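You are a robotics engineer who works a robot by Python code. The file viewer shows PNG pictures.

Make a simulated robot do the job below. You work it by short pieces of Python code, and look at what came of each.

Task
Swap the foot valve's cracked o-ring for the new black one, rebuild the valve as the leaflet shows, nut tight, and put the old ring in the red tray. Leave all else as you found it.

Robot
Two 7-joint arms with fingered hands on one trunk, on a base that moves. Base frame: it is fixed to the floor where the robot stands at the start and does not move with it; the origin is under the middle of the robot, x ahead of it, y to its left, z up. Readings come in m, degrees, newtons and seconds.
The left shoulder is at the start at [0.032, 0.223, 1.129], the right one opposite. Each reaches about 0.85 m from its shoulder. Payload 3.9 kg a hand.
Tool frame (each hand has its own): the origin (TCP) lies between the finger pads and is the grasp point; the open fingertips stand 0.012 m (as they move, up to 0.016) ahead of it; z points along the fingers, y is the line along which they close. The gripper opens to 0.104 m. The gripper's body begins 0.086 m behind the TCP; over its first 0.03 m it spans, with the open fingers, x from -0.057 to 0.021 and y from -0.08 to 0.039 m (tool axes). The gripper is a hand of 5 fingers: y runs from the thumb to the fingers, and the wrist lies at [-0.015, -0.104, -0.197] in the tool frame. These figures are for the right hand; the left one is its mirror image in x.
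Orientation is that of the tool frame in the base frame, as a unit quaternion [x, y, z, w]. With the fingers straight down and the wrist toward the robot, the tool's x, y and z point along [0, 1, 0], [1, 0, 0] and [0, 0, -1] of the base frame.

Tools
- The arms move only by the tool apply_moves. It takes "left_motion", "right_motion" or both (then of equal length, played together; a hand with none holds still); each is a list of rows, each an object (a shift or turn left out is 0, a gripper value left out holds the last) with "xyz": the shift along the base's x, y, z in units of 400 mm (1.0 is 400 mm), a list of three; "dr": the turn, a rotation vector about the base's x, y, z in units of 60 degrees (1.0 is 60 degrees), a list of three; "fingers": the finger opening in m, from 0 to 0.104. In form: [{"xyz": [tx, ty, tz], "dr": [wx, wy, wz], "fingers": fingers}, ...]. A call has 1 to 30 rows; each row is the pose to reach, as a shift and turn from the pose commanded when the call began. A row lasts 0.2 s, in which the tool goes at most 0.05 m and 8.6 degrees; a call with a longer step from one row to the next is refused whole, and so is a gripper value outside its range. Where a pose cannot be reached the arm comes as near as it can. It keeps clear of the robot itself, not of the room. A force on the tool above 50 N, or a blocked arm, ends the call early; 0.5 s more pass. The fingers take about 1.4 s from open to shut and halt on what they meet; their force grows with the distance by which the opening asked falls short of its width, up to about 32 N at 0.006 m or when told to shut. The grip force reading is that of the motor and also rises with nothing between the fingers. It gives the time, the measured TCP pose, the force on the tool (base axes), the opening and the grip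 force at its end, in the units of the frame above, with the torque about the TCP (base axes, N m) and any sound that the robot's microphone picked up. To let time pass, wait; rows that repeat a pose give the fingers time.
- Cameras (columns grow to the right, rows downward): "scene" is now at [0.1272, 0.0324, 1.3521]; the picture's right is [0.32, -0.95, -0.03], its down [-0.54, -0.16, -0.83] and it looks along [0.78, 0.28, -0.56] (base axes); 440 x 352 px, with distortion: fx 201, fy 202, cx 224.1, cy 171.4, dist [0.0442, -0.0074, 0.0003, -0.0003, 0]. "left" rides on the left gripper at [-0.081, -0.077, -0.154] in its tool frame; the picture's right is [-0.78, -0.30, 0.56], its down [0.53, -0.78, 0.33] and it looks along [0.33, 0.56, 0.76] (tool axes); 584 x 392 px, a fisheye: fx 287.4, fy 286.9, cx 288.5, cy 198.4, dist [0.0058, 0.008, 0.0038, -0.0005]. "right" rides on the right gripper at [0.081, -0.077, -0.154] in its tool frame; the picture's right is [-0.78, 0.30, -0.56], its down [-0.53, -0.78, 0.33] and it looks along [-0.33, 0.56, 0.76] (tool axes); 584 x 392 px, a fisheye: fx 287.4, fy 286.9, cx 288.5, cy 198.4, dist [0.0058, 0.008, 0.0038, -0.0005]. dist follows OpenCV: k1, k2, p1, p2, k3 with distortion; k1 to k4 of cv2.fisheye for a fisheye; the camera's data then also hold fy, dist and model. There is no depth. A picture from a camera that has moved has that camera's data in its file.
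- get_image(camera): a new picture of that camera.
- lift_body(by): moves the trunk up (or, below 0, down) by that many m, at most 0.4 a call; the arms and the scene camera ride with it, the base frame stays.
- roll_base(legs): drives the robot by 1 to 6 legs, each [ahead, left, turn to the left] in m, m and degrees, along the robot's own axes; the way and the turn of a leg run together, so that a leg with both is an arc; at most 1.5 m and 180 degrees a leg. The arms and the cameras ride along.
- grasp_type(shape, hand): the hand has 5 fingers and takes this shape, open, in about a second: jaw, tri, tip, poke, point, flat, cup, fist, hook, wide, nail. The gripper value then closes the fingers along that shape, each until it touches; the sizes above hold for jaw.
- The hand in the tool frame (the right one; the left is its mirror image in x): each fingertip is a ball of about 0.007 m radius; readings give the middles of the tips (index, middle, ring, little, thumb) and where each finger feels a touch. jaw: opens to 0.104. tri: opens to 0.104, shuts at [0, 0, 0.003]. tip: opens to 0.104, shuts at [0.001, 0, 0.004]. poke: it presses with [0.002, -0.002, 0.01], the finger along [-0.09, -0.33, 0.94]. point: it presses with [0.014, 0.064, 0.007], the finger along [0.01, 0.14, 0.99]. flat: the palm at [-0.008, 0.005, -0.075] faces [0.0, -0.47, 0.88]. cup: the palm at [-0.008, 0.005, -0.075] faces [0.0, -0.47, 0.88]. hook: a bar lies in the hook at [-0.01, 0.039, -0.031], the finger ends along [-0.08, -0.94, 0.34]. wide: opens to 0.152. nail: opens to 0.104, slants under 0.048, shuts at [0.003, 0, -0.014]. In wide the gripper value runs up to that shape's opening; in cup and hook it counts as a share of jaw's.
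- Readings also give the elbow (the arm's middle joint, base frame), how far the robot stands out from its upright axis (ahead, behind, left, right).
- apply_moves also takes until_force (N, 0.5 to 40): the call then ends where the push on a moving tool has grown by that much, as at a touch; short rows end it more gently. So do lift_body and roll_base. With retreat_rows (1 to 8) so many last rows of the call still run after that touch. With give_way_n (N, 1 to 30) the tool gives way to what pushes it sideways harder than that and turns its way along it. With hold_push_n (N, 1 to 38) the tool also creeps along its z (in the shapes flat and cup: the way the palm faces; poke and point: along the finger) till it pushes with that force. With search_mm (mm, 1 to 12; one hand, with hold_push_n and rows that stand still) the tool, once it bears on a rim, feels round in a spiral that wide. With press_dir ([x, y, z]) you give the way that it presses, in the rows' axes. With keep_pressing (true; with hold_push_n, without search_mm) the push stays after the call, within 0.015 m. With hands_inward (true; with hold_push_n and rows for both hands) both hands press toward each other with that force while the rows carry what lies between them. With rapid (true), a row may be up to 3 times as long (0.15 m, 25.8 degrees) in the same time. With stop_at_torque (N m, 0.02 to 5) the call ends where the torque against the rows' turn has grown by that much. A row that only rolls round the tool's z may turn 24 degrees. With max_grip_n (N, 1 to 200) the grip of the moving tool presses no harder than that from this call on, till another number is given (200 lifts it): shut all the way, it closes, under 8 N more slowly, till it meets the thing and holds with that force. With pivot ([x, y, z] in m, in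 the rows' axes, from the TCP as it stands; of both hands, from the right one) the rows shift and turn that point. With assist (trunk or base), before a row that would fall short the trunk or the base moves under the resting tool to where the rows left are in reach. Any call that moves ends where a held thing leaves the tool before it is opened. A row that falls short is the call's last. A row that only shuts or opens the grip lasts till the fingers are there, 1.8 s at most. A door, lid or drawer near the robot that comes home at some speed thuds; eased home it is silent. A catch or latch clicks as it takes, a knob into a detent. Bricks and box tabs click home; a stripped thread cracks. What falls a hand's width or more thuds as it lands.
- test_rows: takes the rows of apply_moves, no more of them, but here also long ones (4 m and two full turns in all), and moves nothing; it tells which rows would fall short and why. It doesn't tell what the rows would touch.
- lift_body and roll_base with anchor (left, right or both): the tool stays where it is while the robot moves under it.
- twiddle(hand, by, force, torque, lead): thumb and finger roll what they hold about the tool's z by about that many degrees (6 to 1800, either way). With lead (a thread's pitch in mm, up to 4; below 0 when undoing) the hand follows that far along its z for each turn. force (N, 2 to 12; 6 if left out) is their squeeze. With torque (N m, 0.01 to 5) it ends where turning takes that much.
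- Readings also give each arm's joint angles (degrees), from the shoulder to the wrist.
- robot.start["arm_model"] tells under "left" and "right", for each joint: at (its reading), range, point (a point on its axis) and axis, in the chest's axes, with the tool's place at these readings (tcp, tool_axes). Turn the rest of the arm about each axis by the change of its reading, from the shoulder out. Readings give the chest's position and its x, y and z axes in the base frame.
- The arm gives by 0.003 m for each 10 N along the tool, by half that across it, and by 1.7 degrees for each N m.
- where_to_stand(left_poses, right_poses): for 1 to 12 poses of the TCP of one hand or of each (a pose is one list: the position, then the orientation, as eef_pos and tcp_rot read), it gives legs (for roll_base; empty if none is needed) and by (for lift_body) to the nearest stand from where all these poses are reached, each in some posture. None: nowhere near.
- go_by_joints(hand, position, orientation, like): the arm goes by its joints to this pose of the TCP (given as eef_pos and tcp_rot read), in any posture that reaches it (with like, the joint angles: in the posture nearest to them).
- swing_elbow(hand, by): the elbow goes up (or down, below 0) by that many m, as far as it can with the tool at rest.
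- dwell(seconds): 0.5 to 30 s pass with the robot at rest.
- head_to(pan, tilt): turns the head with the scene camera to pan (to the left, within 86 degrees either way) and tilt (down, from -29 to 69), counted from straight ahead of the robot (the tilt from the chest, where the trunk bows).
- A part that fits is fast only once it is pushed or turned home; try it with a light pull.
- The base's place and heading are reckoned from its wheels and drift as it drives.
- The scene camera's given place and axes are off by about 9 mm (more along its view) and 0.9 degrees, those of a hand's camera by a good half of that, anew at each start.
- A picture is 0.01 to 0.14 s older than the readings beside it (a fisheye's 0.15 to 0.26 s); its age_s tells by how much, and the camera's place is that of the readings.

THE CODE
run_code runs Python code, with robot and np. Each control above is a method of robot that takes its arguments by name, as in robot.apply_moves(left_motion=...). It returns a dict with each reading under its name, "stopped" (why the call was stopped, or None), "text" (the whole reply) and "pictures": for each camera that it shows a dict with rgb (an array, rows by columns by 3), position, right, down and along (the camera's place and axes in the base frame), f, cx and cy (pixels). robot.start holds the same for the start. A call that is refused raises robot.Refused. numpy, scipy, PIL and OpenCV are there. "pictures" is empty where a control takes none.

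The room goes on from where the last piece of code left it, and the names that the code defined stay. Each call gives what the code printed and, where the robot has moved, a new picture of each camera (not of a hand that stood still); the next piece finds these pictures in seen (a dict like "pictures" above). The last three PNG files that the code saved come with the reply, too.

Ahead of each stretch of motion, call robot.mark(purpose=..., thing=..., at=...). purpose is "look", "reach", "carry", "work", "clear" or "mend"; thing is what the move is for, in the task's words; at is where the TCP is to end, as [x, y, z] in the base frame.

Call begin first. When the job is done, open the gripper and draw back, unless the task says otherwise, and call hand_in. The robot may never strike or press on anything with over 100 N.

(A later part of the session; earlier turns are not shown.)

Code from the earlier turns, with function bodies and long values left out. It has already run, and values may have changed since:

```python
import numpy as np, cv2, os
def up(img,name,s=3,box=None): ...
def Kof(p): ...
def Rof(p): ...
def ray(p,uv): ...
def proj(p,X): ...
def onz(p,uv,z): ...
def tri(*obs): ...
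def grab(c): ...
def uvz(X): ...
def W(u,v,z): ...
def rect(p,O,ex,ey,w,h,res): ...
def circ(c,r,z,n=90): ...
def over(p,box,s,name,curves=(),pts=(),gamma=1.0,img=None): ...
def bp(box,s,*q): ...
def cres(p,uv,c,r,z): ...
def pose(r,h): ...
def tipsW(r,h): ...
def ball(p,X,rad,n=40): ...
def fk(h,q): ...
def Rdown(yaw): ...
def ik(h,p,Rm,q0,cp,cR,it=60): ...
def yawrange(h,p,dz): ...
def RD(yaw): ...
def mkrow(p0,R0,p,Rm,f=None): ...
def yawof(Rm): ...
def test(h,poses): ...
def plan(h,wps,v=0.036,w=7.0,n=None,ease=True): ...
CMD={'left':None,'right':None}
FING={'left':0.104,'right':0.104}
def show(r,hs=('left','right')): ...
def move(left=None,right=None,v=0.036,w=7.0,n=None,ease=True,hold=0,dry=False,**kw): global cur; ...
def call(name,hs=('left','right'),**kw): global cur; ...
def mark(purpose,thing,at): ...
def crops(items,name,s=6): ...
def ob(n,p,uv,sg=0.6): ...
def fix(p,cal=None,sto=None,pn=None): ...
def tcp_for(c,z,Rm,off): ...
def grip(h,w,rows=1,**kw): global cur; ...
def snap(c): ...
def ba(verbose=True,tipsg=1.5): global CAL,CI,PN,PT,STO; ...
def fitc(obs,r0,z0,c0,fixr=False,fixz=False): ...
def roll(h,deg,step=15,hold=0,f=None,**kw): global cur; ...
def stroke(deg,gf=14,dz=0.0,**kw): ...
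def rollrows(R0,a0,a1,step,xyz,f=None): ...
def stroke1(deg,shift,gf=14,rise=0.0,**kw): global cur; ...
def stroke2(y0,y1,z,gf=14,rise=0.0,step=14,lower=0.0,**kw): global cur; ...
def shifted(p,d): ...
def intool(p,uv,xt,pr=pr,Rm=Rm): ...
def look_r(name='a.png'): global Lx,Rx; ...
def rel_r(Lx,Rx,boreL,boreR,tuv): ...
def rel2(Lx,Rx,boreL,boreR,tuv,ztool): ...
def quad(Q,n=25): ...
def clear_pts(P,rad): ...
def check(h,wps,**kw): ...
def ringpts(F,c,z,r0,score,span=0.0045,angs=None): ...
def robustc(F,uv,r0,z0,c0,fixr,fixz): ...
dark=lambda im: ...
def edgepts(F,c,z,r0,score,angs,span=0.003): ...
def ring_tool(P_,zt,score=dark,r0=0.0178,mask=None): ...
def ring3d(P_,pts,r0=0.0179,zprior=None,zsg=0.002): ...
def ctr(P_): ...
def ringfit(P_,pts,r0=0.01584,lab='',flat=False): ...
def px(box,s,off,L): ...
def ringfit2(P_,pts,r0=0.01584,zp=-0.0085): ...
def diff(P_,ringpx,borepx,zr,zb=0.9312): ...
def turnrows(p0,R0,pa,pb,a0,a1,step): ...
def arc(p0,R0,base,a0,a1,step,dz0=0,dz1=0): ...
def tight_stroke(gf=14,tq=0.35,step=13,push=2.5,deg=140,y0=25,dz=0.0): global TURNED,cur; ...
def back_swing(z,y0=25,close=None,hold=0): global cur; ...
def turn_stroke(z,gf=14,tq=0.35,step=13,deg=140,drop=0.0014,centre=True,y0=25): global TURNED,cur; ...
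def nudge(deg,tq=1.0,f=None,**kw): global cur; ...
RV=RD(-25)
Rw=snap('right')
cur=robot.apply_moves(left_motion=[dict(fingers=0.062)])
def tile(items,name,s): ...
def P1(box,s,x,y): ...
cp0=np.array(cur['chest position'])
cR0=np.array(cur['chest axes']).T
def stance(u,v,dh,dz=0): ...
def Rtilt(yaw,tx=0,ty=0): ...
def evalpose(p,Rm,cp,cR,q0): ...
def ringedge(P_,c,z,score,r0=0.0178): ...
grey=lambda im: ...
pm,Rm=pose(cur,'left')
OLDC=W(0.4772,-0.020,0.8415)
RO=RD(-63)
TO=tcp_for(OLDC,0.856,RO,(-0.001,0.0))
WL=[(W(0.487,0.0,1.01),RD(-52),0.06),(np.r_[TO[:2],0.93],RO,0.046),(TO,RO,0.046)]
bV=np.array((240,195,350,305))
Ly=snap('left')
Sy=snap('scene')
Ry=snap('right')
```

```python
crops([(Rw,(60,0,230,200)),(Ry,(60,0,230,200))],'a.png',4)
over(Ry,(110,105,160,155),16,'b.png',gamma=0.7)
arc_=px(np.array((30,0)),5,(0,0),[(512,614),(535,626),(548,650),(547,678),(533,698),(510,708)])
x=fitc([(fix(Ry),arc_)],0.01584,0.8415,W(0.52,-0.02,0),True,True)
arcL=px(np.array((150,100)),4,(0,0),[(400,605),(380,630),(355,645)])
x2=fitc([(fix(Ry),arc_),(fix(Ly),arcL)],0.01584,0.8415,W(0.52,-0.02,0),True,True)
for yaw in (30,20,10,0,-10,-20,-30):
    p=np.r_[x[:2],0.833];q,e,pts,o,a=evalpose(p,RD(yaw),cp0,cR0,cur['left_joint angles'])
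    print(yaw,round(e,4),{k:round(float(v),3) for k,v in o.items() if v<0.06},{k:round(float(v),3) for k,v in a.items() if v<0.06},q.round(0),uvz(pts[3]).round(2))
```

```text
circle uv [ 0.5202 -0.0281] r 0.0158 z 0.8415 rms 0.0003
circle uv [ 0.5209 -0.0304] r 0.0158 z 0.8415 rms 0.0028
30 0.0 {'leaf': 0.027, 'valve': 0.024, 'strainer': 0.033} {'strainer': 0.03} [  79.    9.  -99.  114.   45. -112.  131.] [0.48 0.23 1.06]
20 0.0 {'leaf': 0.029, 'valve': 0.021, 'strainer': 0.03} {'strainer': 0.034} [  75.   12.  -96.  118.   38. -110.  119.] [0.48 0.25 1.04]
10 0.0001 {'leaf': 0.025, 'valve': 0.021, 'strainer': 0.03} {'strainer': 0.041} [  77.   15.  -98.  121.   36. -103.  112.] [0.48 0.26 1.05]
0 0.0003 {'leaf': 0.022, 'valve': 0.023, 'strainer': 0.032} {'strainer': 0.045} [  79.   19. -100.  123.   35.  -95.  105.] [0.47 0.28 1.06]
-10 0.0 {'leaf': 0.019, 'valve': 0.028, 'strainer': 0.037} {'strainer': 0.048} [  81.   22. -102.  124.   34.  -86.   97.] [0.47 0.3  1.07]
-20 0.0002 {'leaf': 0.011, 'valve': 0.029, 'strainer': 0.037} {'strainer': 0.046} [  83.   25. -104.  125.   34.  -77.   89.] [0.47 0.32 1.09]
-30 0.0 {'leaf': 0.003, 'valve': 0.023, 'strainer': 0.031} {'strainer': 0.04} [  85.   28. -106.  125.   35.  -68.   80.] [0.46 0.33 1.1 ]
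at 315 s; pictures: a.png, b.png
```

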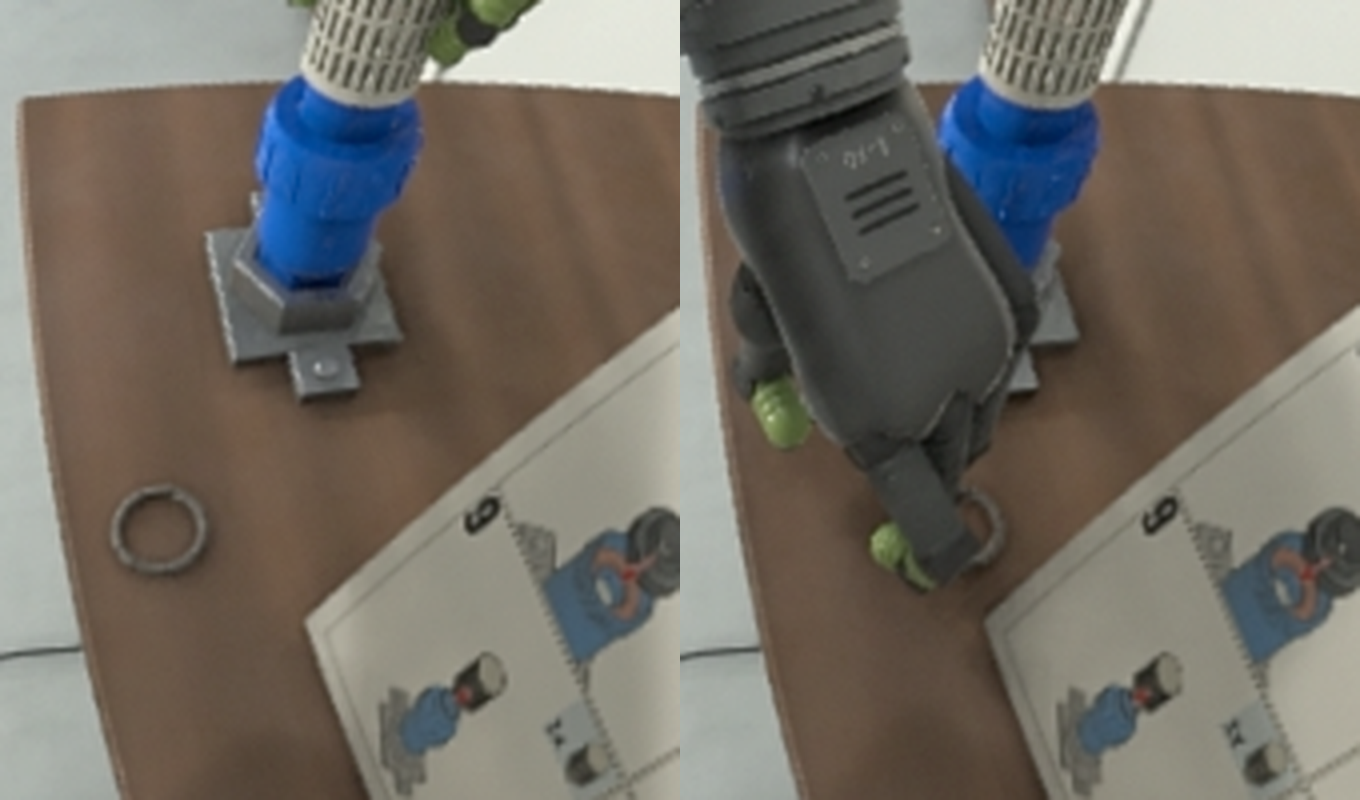

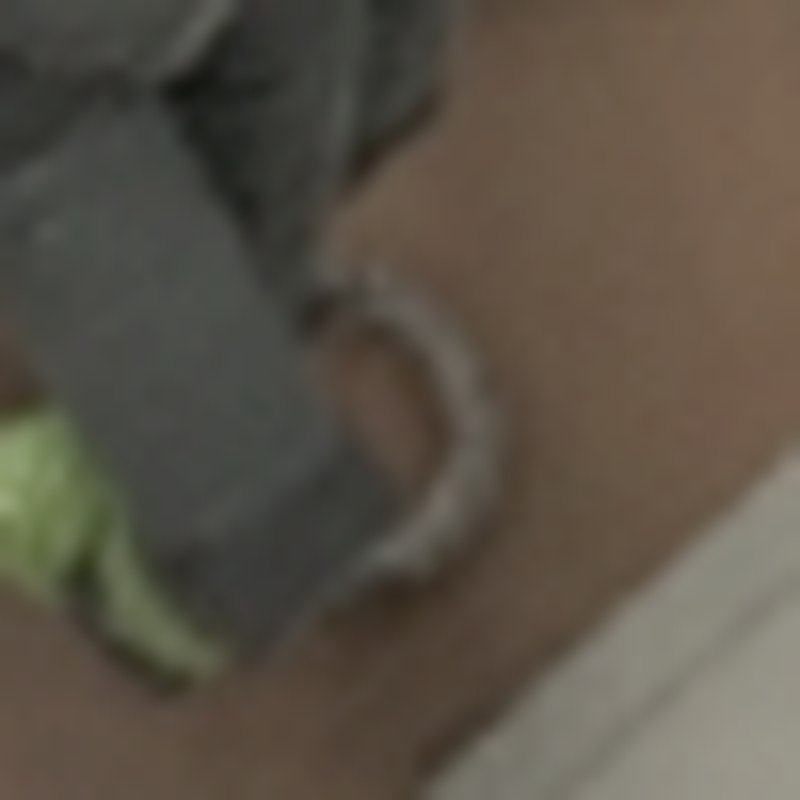

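```python
OLDC=np.r_[x[:2],0.8415];RO=RD(2);FING['left']=0.046
TO=tcp_for(OLDC,0.858,RO,(-0.001,0.0))
WL=[(W(0.482,-0.018,0.872),RD(-38)),(W(0.500,-0.022,0.872),RD(-14)),(TO,RO)]
check('left',WL,v=0.02,w=6.5)
mark('mend','cracked o-ring',np.r_[OLDC[:2],0.834])
move(left=WL,v=0.02,w=6.5,hold=2)
print(cur['left_fingertips'])
Lz=snap('left');over(fix(Lz),tuple(bV),9,'a.png',gamma=0.7,curves=[circ(OLDC,0.0178,0.8415)])
```

```text
{'leaf': (0.019, 7), 'valve': (0.022, 11), 'strainer': (0.031, 11), 'arm-strainer': (0.05, 0)} elbow end [0.48 0.28 1.1 ]
t 318.1 stopped: None
left uvz [ 0.5203 -0.0274  0.8587] yaw 2.1 tilt 0.2 F(uvz) [-0.7  0.   0.2] T [ 0.04 -0.    0.  ] w 0.0442 gf 0.1 q [85.2, 17.6, -100.5, 124.7, 41.0, -96.5, 109.0] elb [0.48 0.28 1.09]
   left_mean force : [0.09, 0.06, 0.26]
   right_mean force : [-0.16, -0.34, -0.1]
   left joints allow a turn about the tool's z of : [80.0, -70.0]
[[-0.0015, 0.0302, -0.0133], [0.0091, -0.0043, -0.0471], [0.025, -0.0069, -0.056], [0.0357, -0.0096, -0.0624], [-0.0009, -0.0303, -0.0137]]
at 318 s; pictures: scene, left, a.png
```

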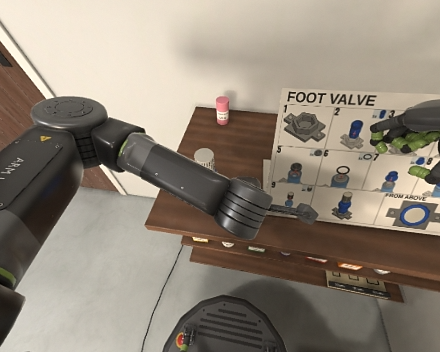

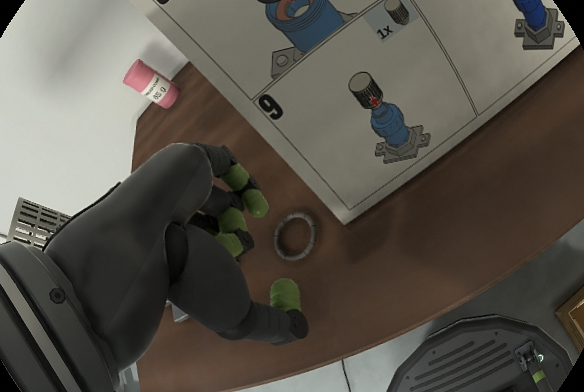

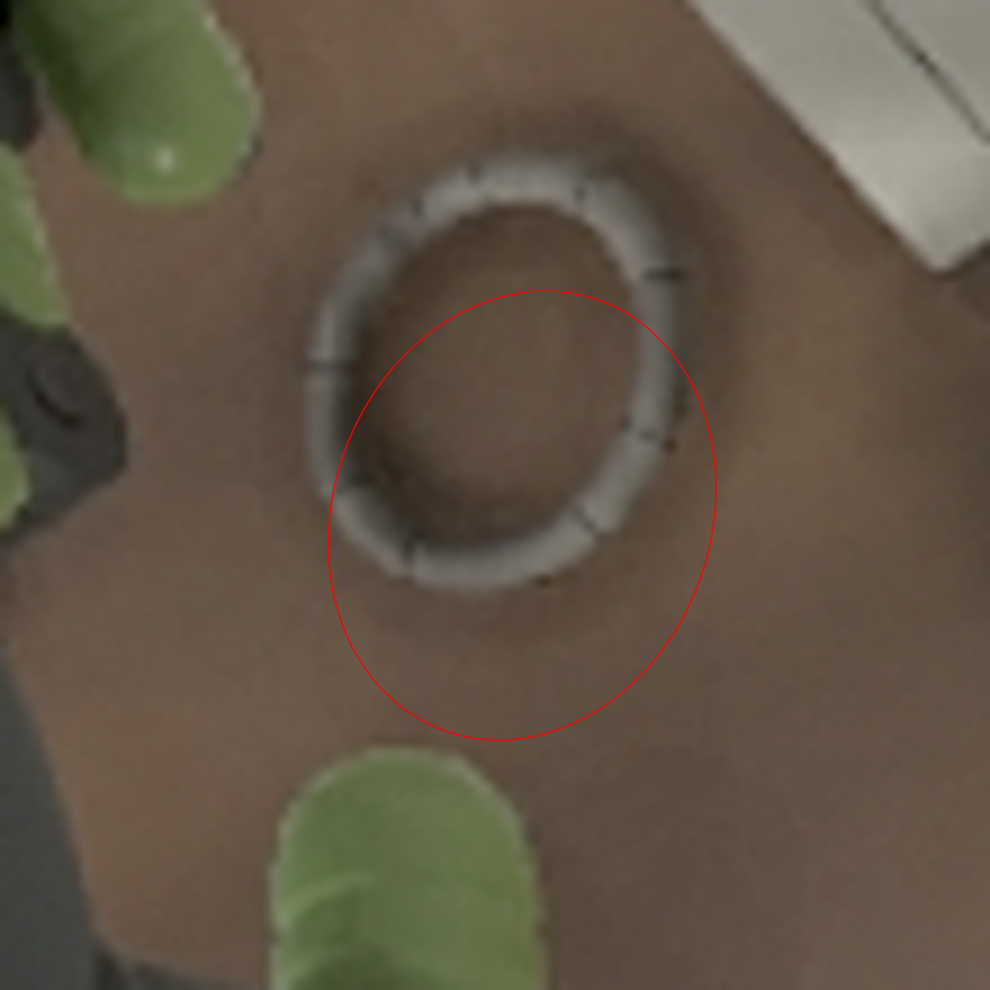

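```python
pm,Rm=pose(Lz['rd'],'left')
cl=px(bV,9,(0,0),[(520,180),(460,192),(400,235),(350,300),(325,380),(328,455),(360,520),(415,560),(480,568),(545,550),(605,505),(648,435),(660,350),(655,270),(620,215),(575,190)])
xl=fitc([(fix(Lz),cl)],0.01584,0.8415,OLDC,False,True);print(Rm.T@(np.r_[xl[:2],0.8415]-pm))
fitc([(fix(Lz),cl)],0.01584,0.8415,OLDC,True,False)
Rz=snap('right');Sz=snap('scene')
tw=tipsW(Lz['rd'],'left')
over(fix(Rz),(60,60,200,200),8,'b.png',gamma=0.7,curves=[circ(OLDC,0.0178,0.8415),circ(xl,0.0178,0.8415)],pts=[tw[0],tw[4]])
over(fix(Ry),(60,60,200,200),8,'a.png',gamma=0.7,curves=[circ(OLDC,0.0178,0.8415),circ(xl,0.0178,0.8415)],pts=list(tipsW(Ry['rd'],'left')[[0,4]]))
```

```text
circle uv [ 0.5319 -0.0299] r 0.0161 z 0.8415 rms 0.0002
[-0.0029  0.0115  0.0172]
circle uv [ 0.5307 -0.0311] r 0.0158 z 0.8438 rms 0.0002
at 318 s; pictures: b.png, a.png
```

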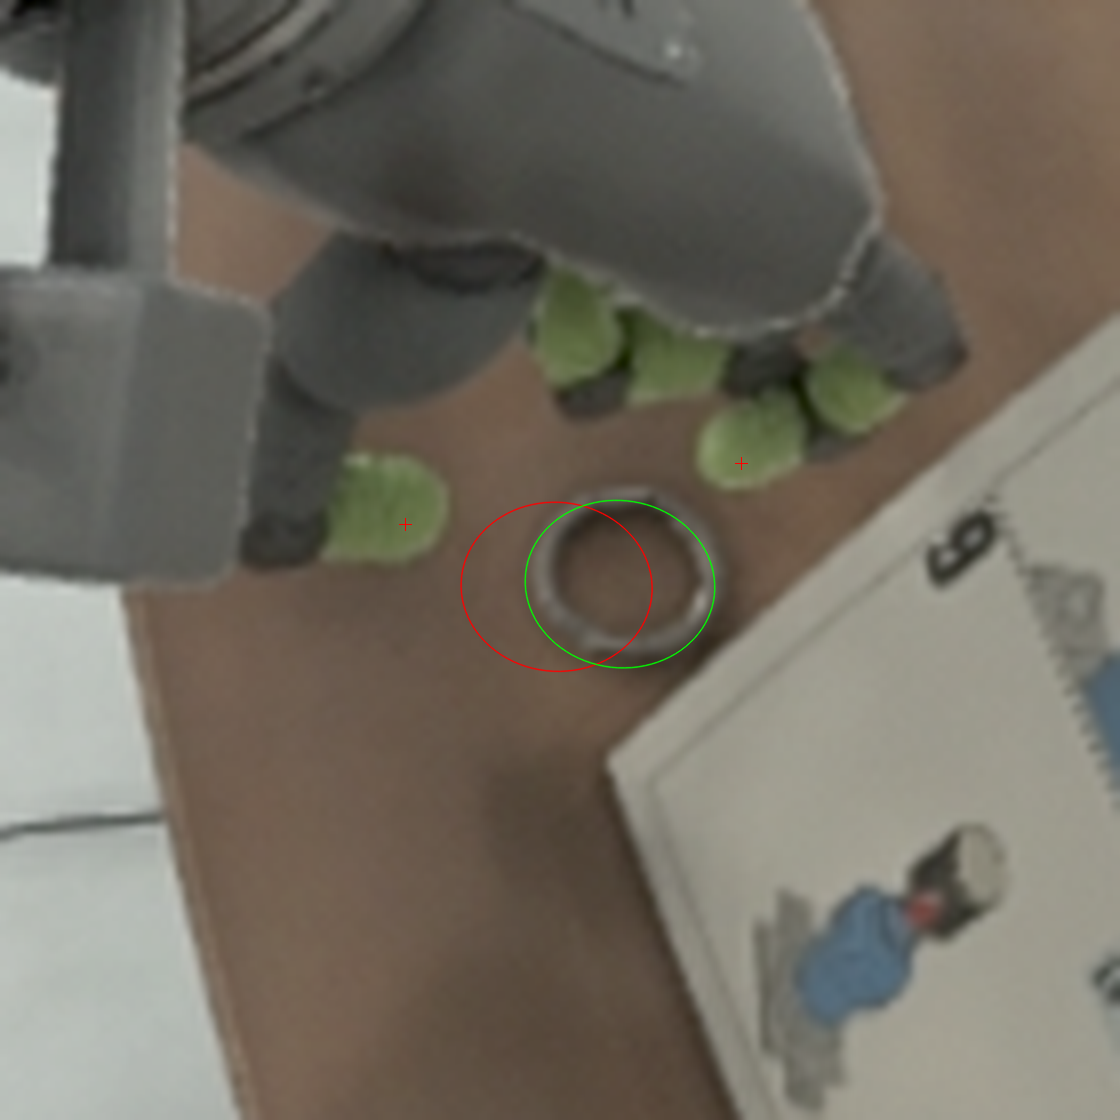

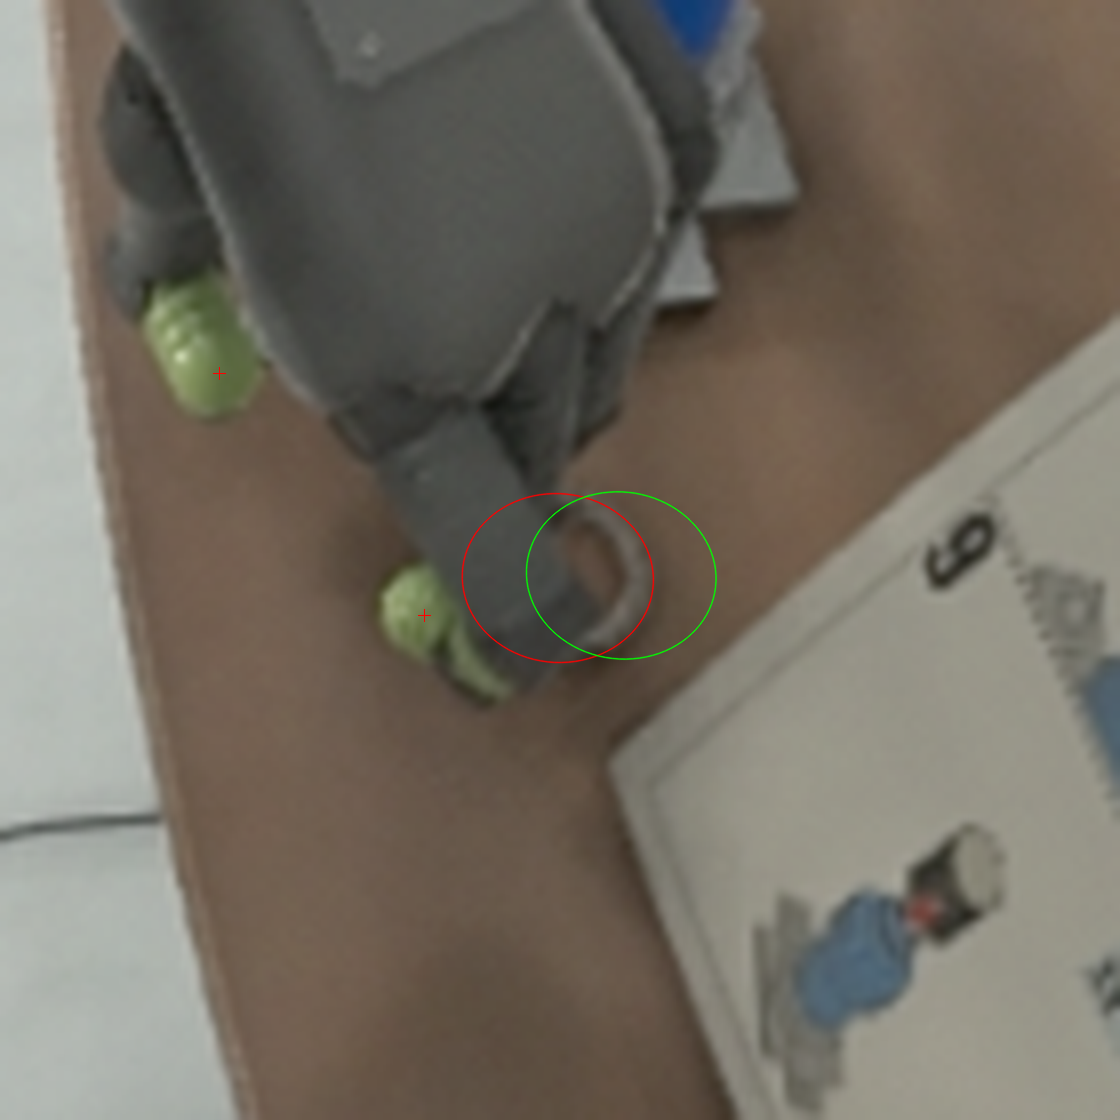

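```python
call('dwell',hs=('left',),seconds=1.0)
Lz2=snap('left');crops([(Lz,tuple(bV)),(Lz2,tuple(bV))],'a.png',6)
OLDC=W(0.532,-0.0297,0.8415)
for yaw in (25,18,12,6,0):
    p=np.r_[OLDC[:2],0.833];q,e,pts,o,a=evalpose(p,RD(yaw),cp0,cR0,cur['left_joint angles'])
    print(yaw,round(e,4),{k:round(float(v),3) for k,v in o.items() if v<0.06},{k:round(float(v),3) for k,v in a.items() if v<0.06},q.round(0),uvz(pts[3]).round(2))
print(test('left',[(np.r_[OLDC[:2],0.85],RD(10)),(np.r_[OLDC[:2],0.83],RD(10))]))
```

```text
t 319.1 stopped: None
left uvz [ 0.5207 -0.0275  0.8588] yaw 2.1 tilt 0.2 F(uvz) [ 0.5 -0.5  0.2] T [0.01 0.03 0.03] w 0.0442 gf 0.1 q [85.3, 17.6, -100.5, 124.6, 40.9, -96.4, 108.9] elb [0.48 0.28 1.09]
   left_mean force : [0.12, 0.01, -0.21]
   right_mean force : [-0.09, -0.23, -0.04]
25 0.0 {'leaf': 0.021, 'valve': 0.02, 'strainer': 0.029} {'strainer': 0.027} [  79.   11.  -99.  114.   43. -108.  125.] [0.48 0.24 1.06]
18 0.0001 {'leaf': 0.024, 'valve': 0.02, 'strainer': 0.029} {'strainer': 0.032} [  80.   12. -100.  116.   41. -104.  120.] [0.48 0.25 1.07]
12 0.0 {'leaf': 0.021, 'valve': 0.021, 'strainer': 0.03} {'strainer': 0.036} [  81.   14. -101.  118.   40. -100.  116.] [0.48 0.26 1.07]
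6 0.0 {'leaf': 0.018, 'valve': 0.022, 'strainer': 0.031} {'strainer': 0.038} [  82.   16. -102.  119.   38.  -95.  111.] [0.48 0.27 1.08]
0 0.0 {'leaf': 0.016, 'valve': 0.025, 'strainer': 0.034} {'strainer': 0.039} [  83.   18. -103.  121.   37.  -91.  106.] [0.48 0.28 1.08]
every row is in reach
left fingertips at the last pose, as now bent (base frame): [[0.392, 0.402, 0.844], [0.366, 0.378, 0.877], [0.35, 0.384, 0.886], [0.34, 0.388, 0.892], [0.36, 0.35, 0.844]]
at 319 s; pictures: scene, a.png
```

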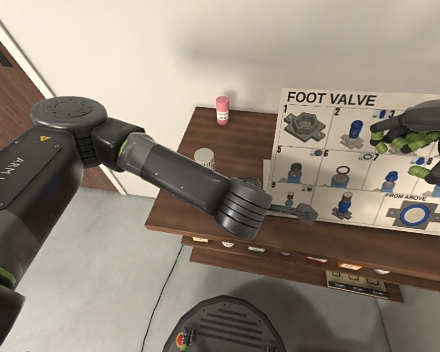

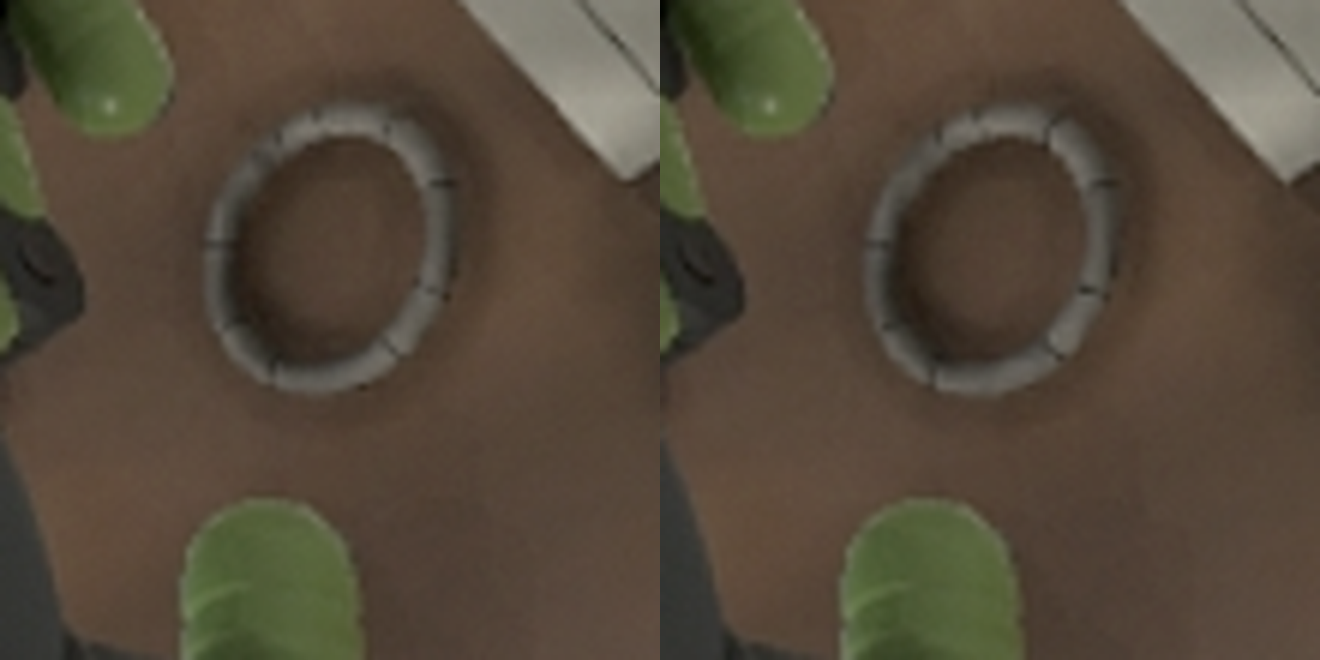

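```python
p0,R0=CMD['left'];pm,Rm=pose(cur,'left')
C_=p0+Rm@np.array([-0.0029,0.0115,0]);RO=RD(10)
TO=tcp_for(C_,0.841,RO,(-0.0013,0.0))
mark('reach','cracked o-ring',np.r_[TO[:2],0.834])
move(left=[(np.r_[TO[:2],0.852],RO),(TO,RO)],v=0.007,hold=2)
La2=snap('left');over(La2,tuple(bV),9,'a.png',gamma=0.7)
Ra2=snap('right');over(Ra2,(60,60,200,200),7,'b.png',gamma=0.7)
```

```text
t 320.4 stopped: None
left uvz [ 0.5303 -0.0298  0.8408] yaw 9.9 tilt 0.2 F(uvz) [ 0.4 -0.4  0. ] T [-0.02 -0.01  0.  ] w 0.0442 gf 0.1 q [82.7, 15.0, -101.2, 119.4, 40.3, -99.2, 114.1] elb [0.48 0.26 1.08]
   left_mean force : [0.04, -0.13, -0.3]
   right_mean force : [0.3, 0.03, 0.13]
   left joints allow a turn about the tool's z of : [80.0, -60.0]
at 320 s; pictures: scene, left, a.png, b.png
```

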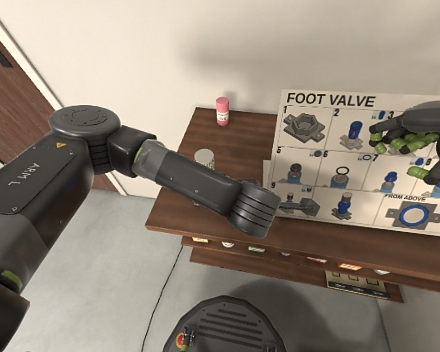

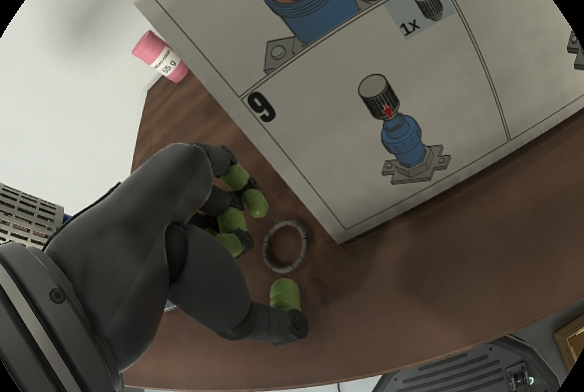

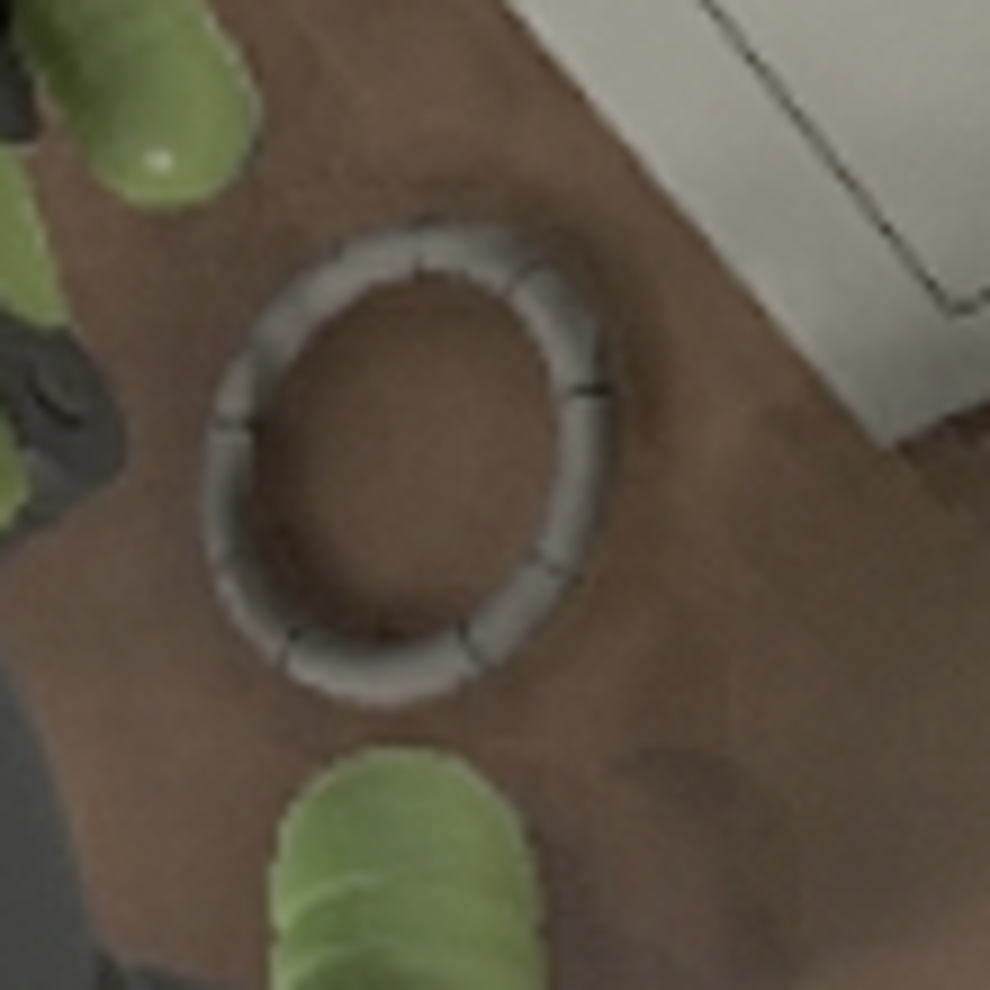

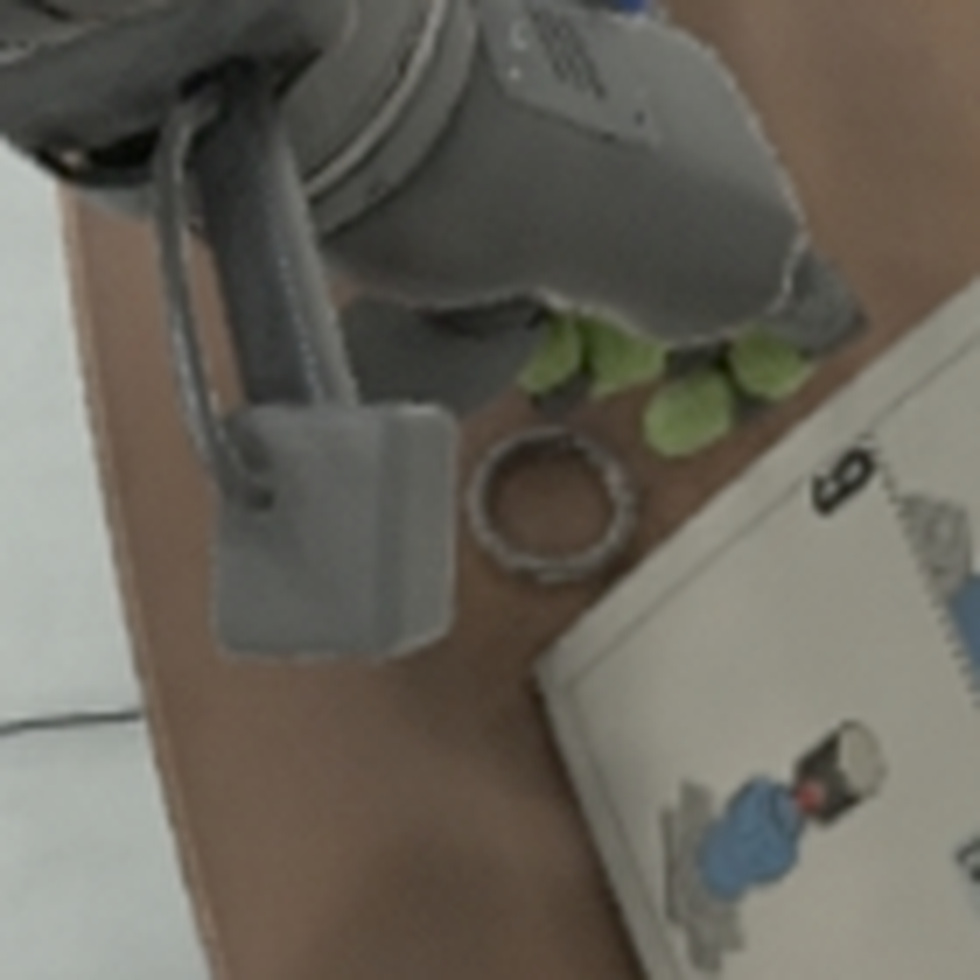

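```python
pm,Rm=pose(La2['rd'],'left');F=fix(La2)
cl2=px(bV,9,(0,0),[(440,245),(375,260),(305,310),(255,385),(228,470),(232,555),(265,625),(320,670),(385,680),(450,662),(510,620),(560,545),(582,455),(583,375),(555,300),(505,258)])
xl=fitc([(F,cl2)],0.01584,0.8415,OLDC,False,True);rt=Rm.T@(np.r_[xl[:2],0.8415]-pm);print(rt)
tw=tipsW(La2['rd'],'left')
over(F,tuple(bV),9,'a.png',gamma=0.7,pts=[tw[0],tw[4]],curves=[circ(xl,0.01584,0.8415)])
```

```text
circle uv [ 0.5332 -0.0302] r 0.0161 z 0.8415 rms 0.0003
[-0.0009  0.0028 -0.0007]
at 320 s; pictures: a.png
```

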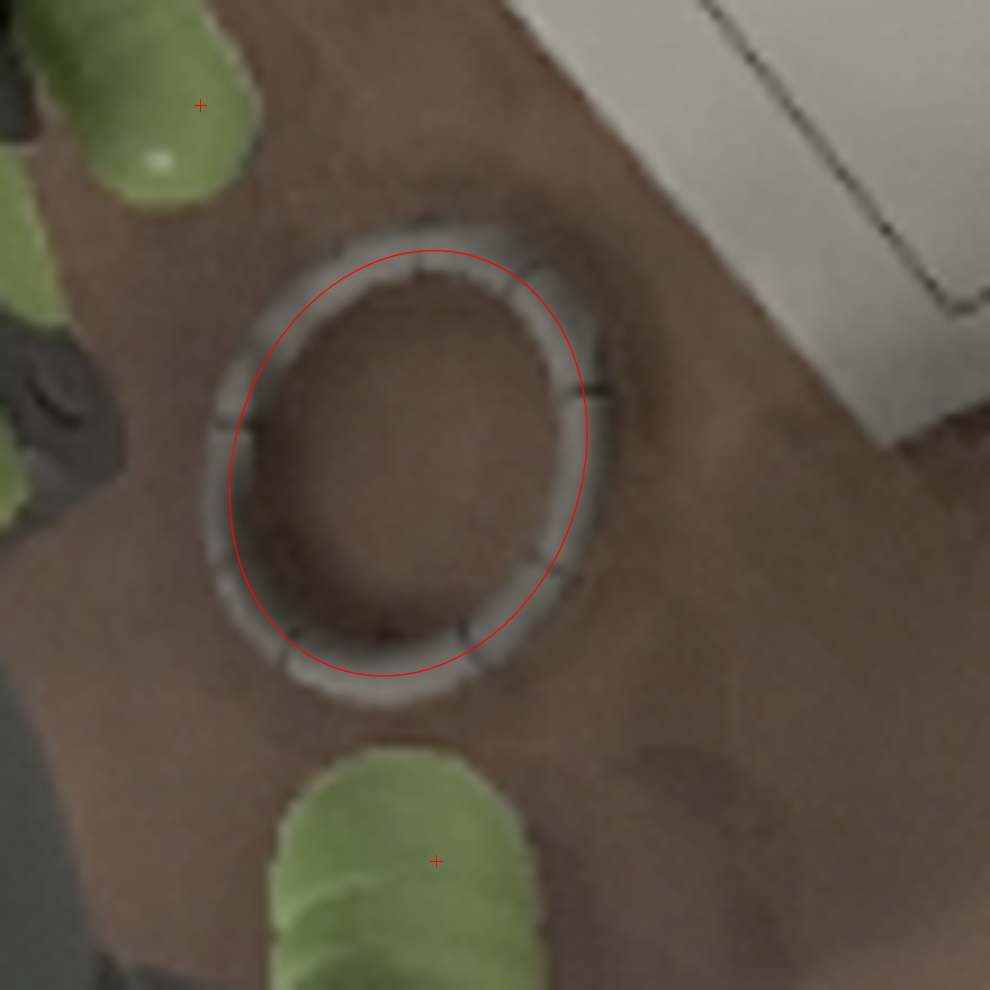

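```python
p0,R0=CMD['left']
T=p0+R0@np.array([-0.002,0.002,0])
move(left=[(np.r_[T[:2],0.838],RO),(np.r_[T[:2],0.827],RO)],v=0.002,ease=False,until_force=2.5)
Lb2=snap('left')
if cur['stopped']:
    grip('left',0.0,4,max_grip_n=5,hold_push_n=3.5)
    print(cur['left_fingertips'])
Lc2=snap('left');crops([(Lb2,tuple(bV)),(Lc2,tuple(bV))],'a.png',7)
```

```text
t 322.4 stopped: stopped in row 7 (left hand): the force on the tool changed by as much as was asked; the commanded pose now lies on the row's line, as far along as the tool got
left uvz [ 0.534  -0.0306  0.8356] yaw 9.9 tilt 0.3 F(uvz) [ 0.7 -0.3  1.4] T [ 0.01 -0.03  0.02] w 0.0449 gf 0.1 q [81.9, 14.7, -101.7, 118.5, 39.3, -98.6, 114.0] elb [0.48 0.26 1.07]
   left_touch : [[-0.0046, 0.0276, -0.0056], None, None, None, None]
   left joints allow a turn about the tool's z of : [80.0, -70.0]
   stopped in row 7 (left hand) : the force on the tool changed by as much as was asked; the commanded pose now lies on the row's line, as far along as the tool got
t 324.6 stopped: None
left uvz [ 0.5316 -0.0322  0.8339] yaw 9.8 tilt 0.3 F(uvz) [-2.  -0.9  3.9] T [-0.01 -0.03 -0.02] w 0.0299 gf 5.2 q [81.8, 14.7, -101.7, 118.4, 39.2, -98.5, 113.9] elb [0.48 0.26 1.07]
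   left_mean force : [-0.77, -1.19, 4.17]
   left_touch : [[-0.0012, 0.017, -0.0078], None, None, None, [-0.0019, -0.0192, -0.0077]]
   right_mean force : [-0.25, 0.23, 0.07]
   left joints allow a turn about the tool's z of : [80.0, -70.0]
[[-0.0028, 0.0215, -0.0137], [0.0089, -0.0033, -0.057], [0.0252, -0.006, -0.0632], [0.0363, -0.0056, -0.069], [-0.0019, -0.0239, -0.0153]]
at 325 s; pictures: scene, left, a.png
```

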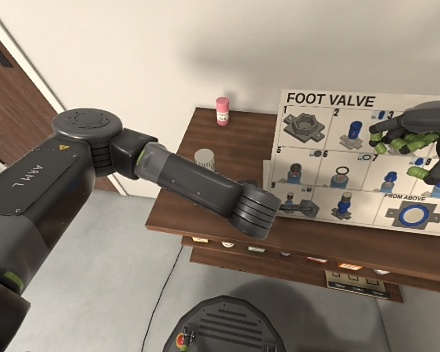

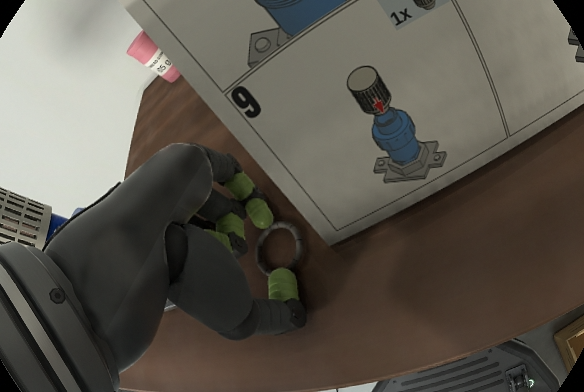

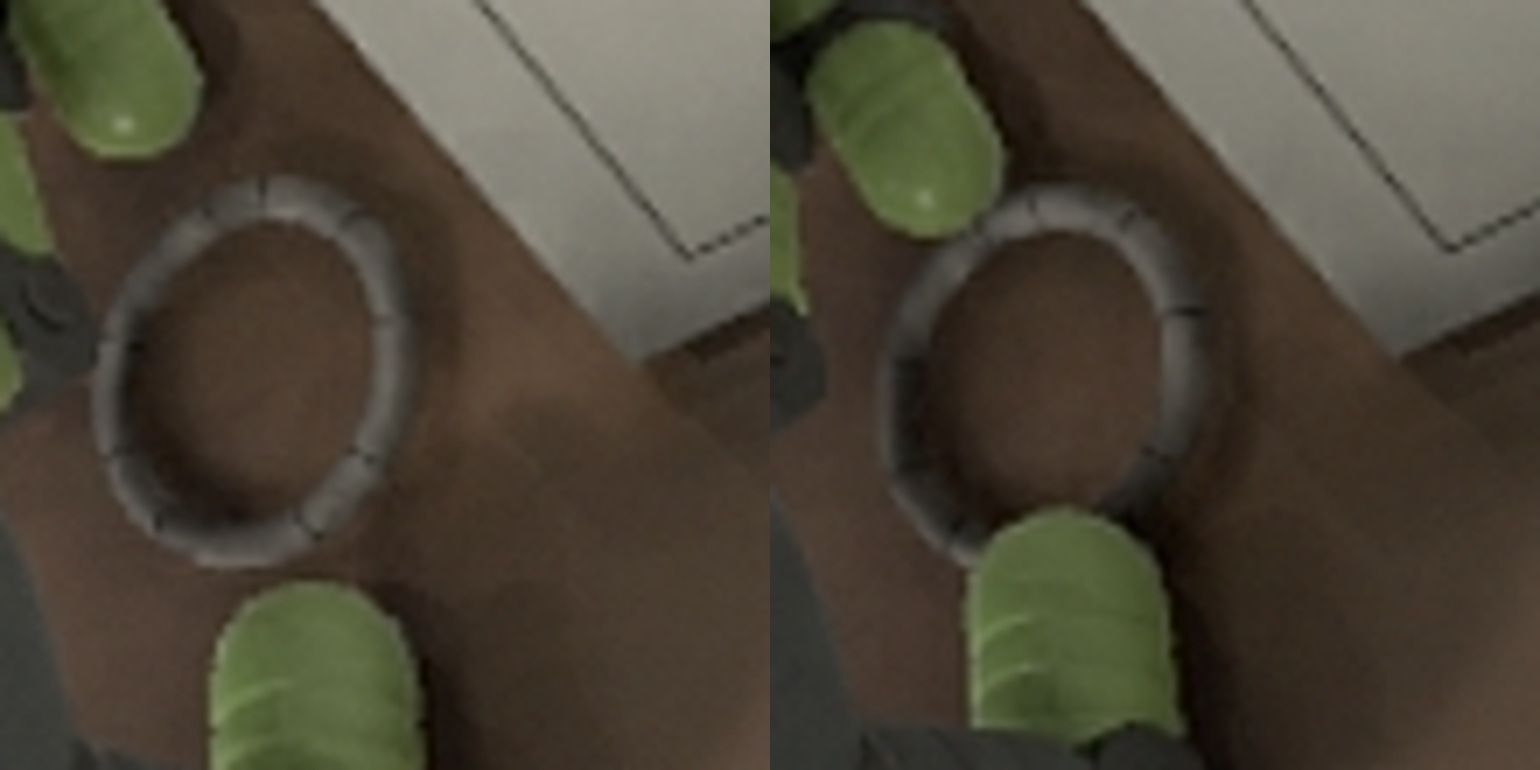

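```python
pm,Rm=pose(cur,'left');CMD['left']=None
TRAY=W(0.820,-0.280,0.837)
mark('carry','cracked o-ring',TRAY)
move(left=[(pm+[0,0,0.012],RO),(pm+[0,0,0.032]+W(-0.003,0.002,0),RO)],v=0.008,ease=False)
Ld2=snap('left');crops([(Lc2,tuple(bV)),(Ld2,tuple(bV))],'a.png',7)
PRE=(W(0.72,0.075,1.02),RD(-72))
WL=[(W(0.522,-0.022,0.95),RD(4)),(W(0.535,-0.005,1.03),RD(-10)),(W(0.62,0.055,1.05),RD(-42)),PRE]
check('left',WL,v=0.035)
move(left=WL,v=0.035,dry=True)
# anchored turn of the base, then the way in
q=np.array(cur['left_joint angles'],float)
for p,Rm_ in WL: q,e,pts,o,a=evalpose(p,Rm_,cp0,cR0,q)
for s in np.linspace(0,1,6):
    cp,cR=stance(0.147+0.073*s,-0.036+0.006*s,-47*s);q,e,pts,o,a=evalpose(*PRE,cp,cR,q)
    print('%.1f'%s,round(e,4),{k:round(float(v),3) for k,v in {**o,**{'a'+k:v for k,v in a.items()}}.items() if v<0.07},q.round(0),uvz(pts[3]).round(2),uvz(pts[1]).round(2))
WIN=[(W(0.79,0.01,1.00),RD(-92)),(W(0.822,-0.10,0.95),RD(-105)),(W(0.824,-0.22,0.89),RD(-110)),(W(0.822,-0.278,0.865),RD(-110)),(W(0.822,-0.278,0.835),RD(-110))]
for p,Rm_ in WIN:
    q,e,pts,o,a=evalpose(p,Rm_,cp,cR,q)
    print(uvz(p),round(e,4),{k:round(float(v),3) for k,v in {**o,**{'a'+k:v for k,v in a.items()}}.items() if v<0.07},q.round(0),uvz(pts[3]).round(2))
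```

```text
t 326.0 stopped: None
left uvz [ 0.53   -0.0291  0.8644] yaw 10.4 tilt 0.2 F(uvz) [ 1.1 -0.5  0.6] T [ 0.01 -0.01  0.  ] w 0.029 gf 5.0 q [83.8, 15.5, -98.0, 121.2, 42.7, -101.5, 113.5] elb [0.48 0.27 1.09]
   left_touch : [[-0.0022, 0.0174, -0.0075], None, None, None, [-0.0019, -0.0181, -0.0081]]
   left joints allow a turn about the tool's z of : [80.0, -60.0]
{'leaf': (0.032, 0), 'valve': (0.029, 0), 'strainer': (0.027, 1)} elbow end [0.46 0.34 1.13]
16 rows; every row is in reach
left fingertips at the last pose, as now bent (base frame): [[0.442, 0.579, 1.032], [0.424, 0.599, 1.076], [0.428, 0.615, 1.082], [0.432, 0.626, 1.087], [0.4, 0.598, 1.034]]
0.0 0.0 {} [ 91.  30. -71.  71. 102. -75. -34.] [0.46 0.34 1.14] [0.17 0.19 1.14]
0.2 0.0 {} [ 89.  47. -70.  87. 102. -73. -26.] [0.49 0.38 1.13] [0.22 0.18 1.14]
0.4 0.0 {} [ 87.  64. -68. 100. 102. -71. -20.] [0.51 0.4  1.13] [0.27 0.17 1.14]
0.6 0.0 {} [ 85.  81. -67. 111. 104. -69. -17.] [0.52 0.41 1.14] [0.32 0.15 1.14]
0.8 0.0 {} [ 84. 100. -67. 120. 108. -65. -16.] [0.52 0.42 1.16] [0.36 0.13 1.14]
1.0 0.0 {} [ 85. 119. -70. 127. 113. -63. -19.] [0.51 0.41 1.17] [0.4  0.11 1.14]
[0.79 0.01 1.  ] 0.0 {} [ 84.  97. -72. 106. 116. -69. -40.] [0.62 0.35 1.15]
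[ 0.822 -0.1    0.95 ] 0.0 {'bwall': 0.045, 'abwall': 0.044} [ 81.  74. -74.  89. 114. -68. -49.] [0.7  0.25 1.13]
[ 0.824 -0.22   0.89 ] 0.0 {'leaf': 0.052, 'bwall': 0.038, 'abwall': 0.038, 'astrainer': 0.062} [ 79.  53. -77.  73. 110. -64. -53.] [0.72 0.14 1.1 ]
[ 0.822 -0.278  0.865] 0.0001 {'leaf': 0.043, 'bwall': 0.042, 'aleaf': 0.061, 'abwall': 0.042, 'astrainer': 0.054} [ 79.  43. -78.  62. 109. -62. -54.] [0.72 0.08 1.08]
[ 0.822 -0.278  0.835] 0.0 {'leaf': 0.041, 'bwall': 0.042, 'aleaf': 0.062, 'abwall': 0.041, 'astrainer': 0.047} [ 76.  42. -78.  60. 109. -60. -57.] [0.72 0.07 1.07]
at 326 s; pictures: scene, left, a.png
```

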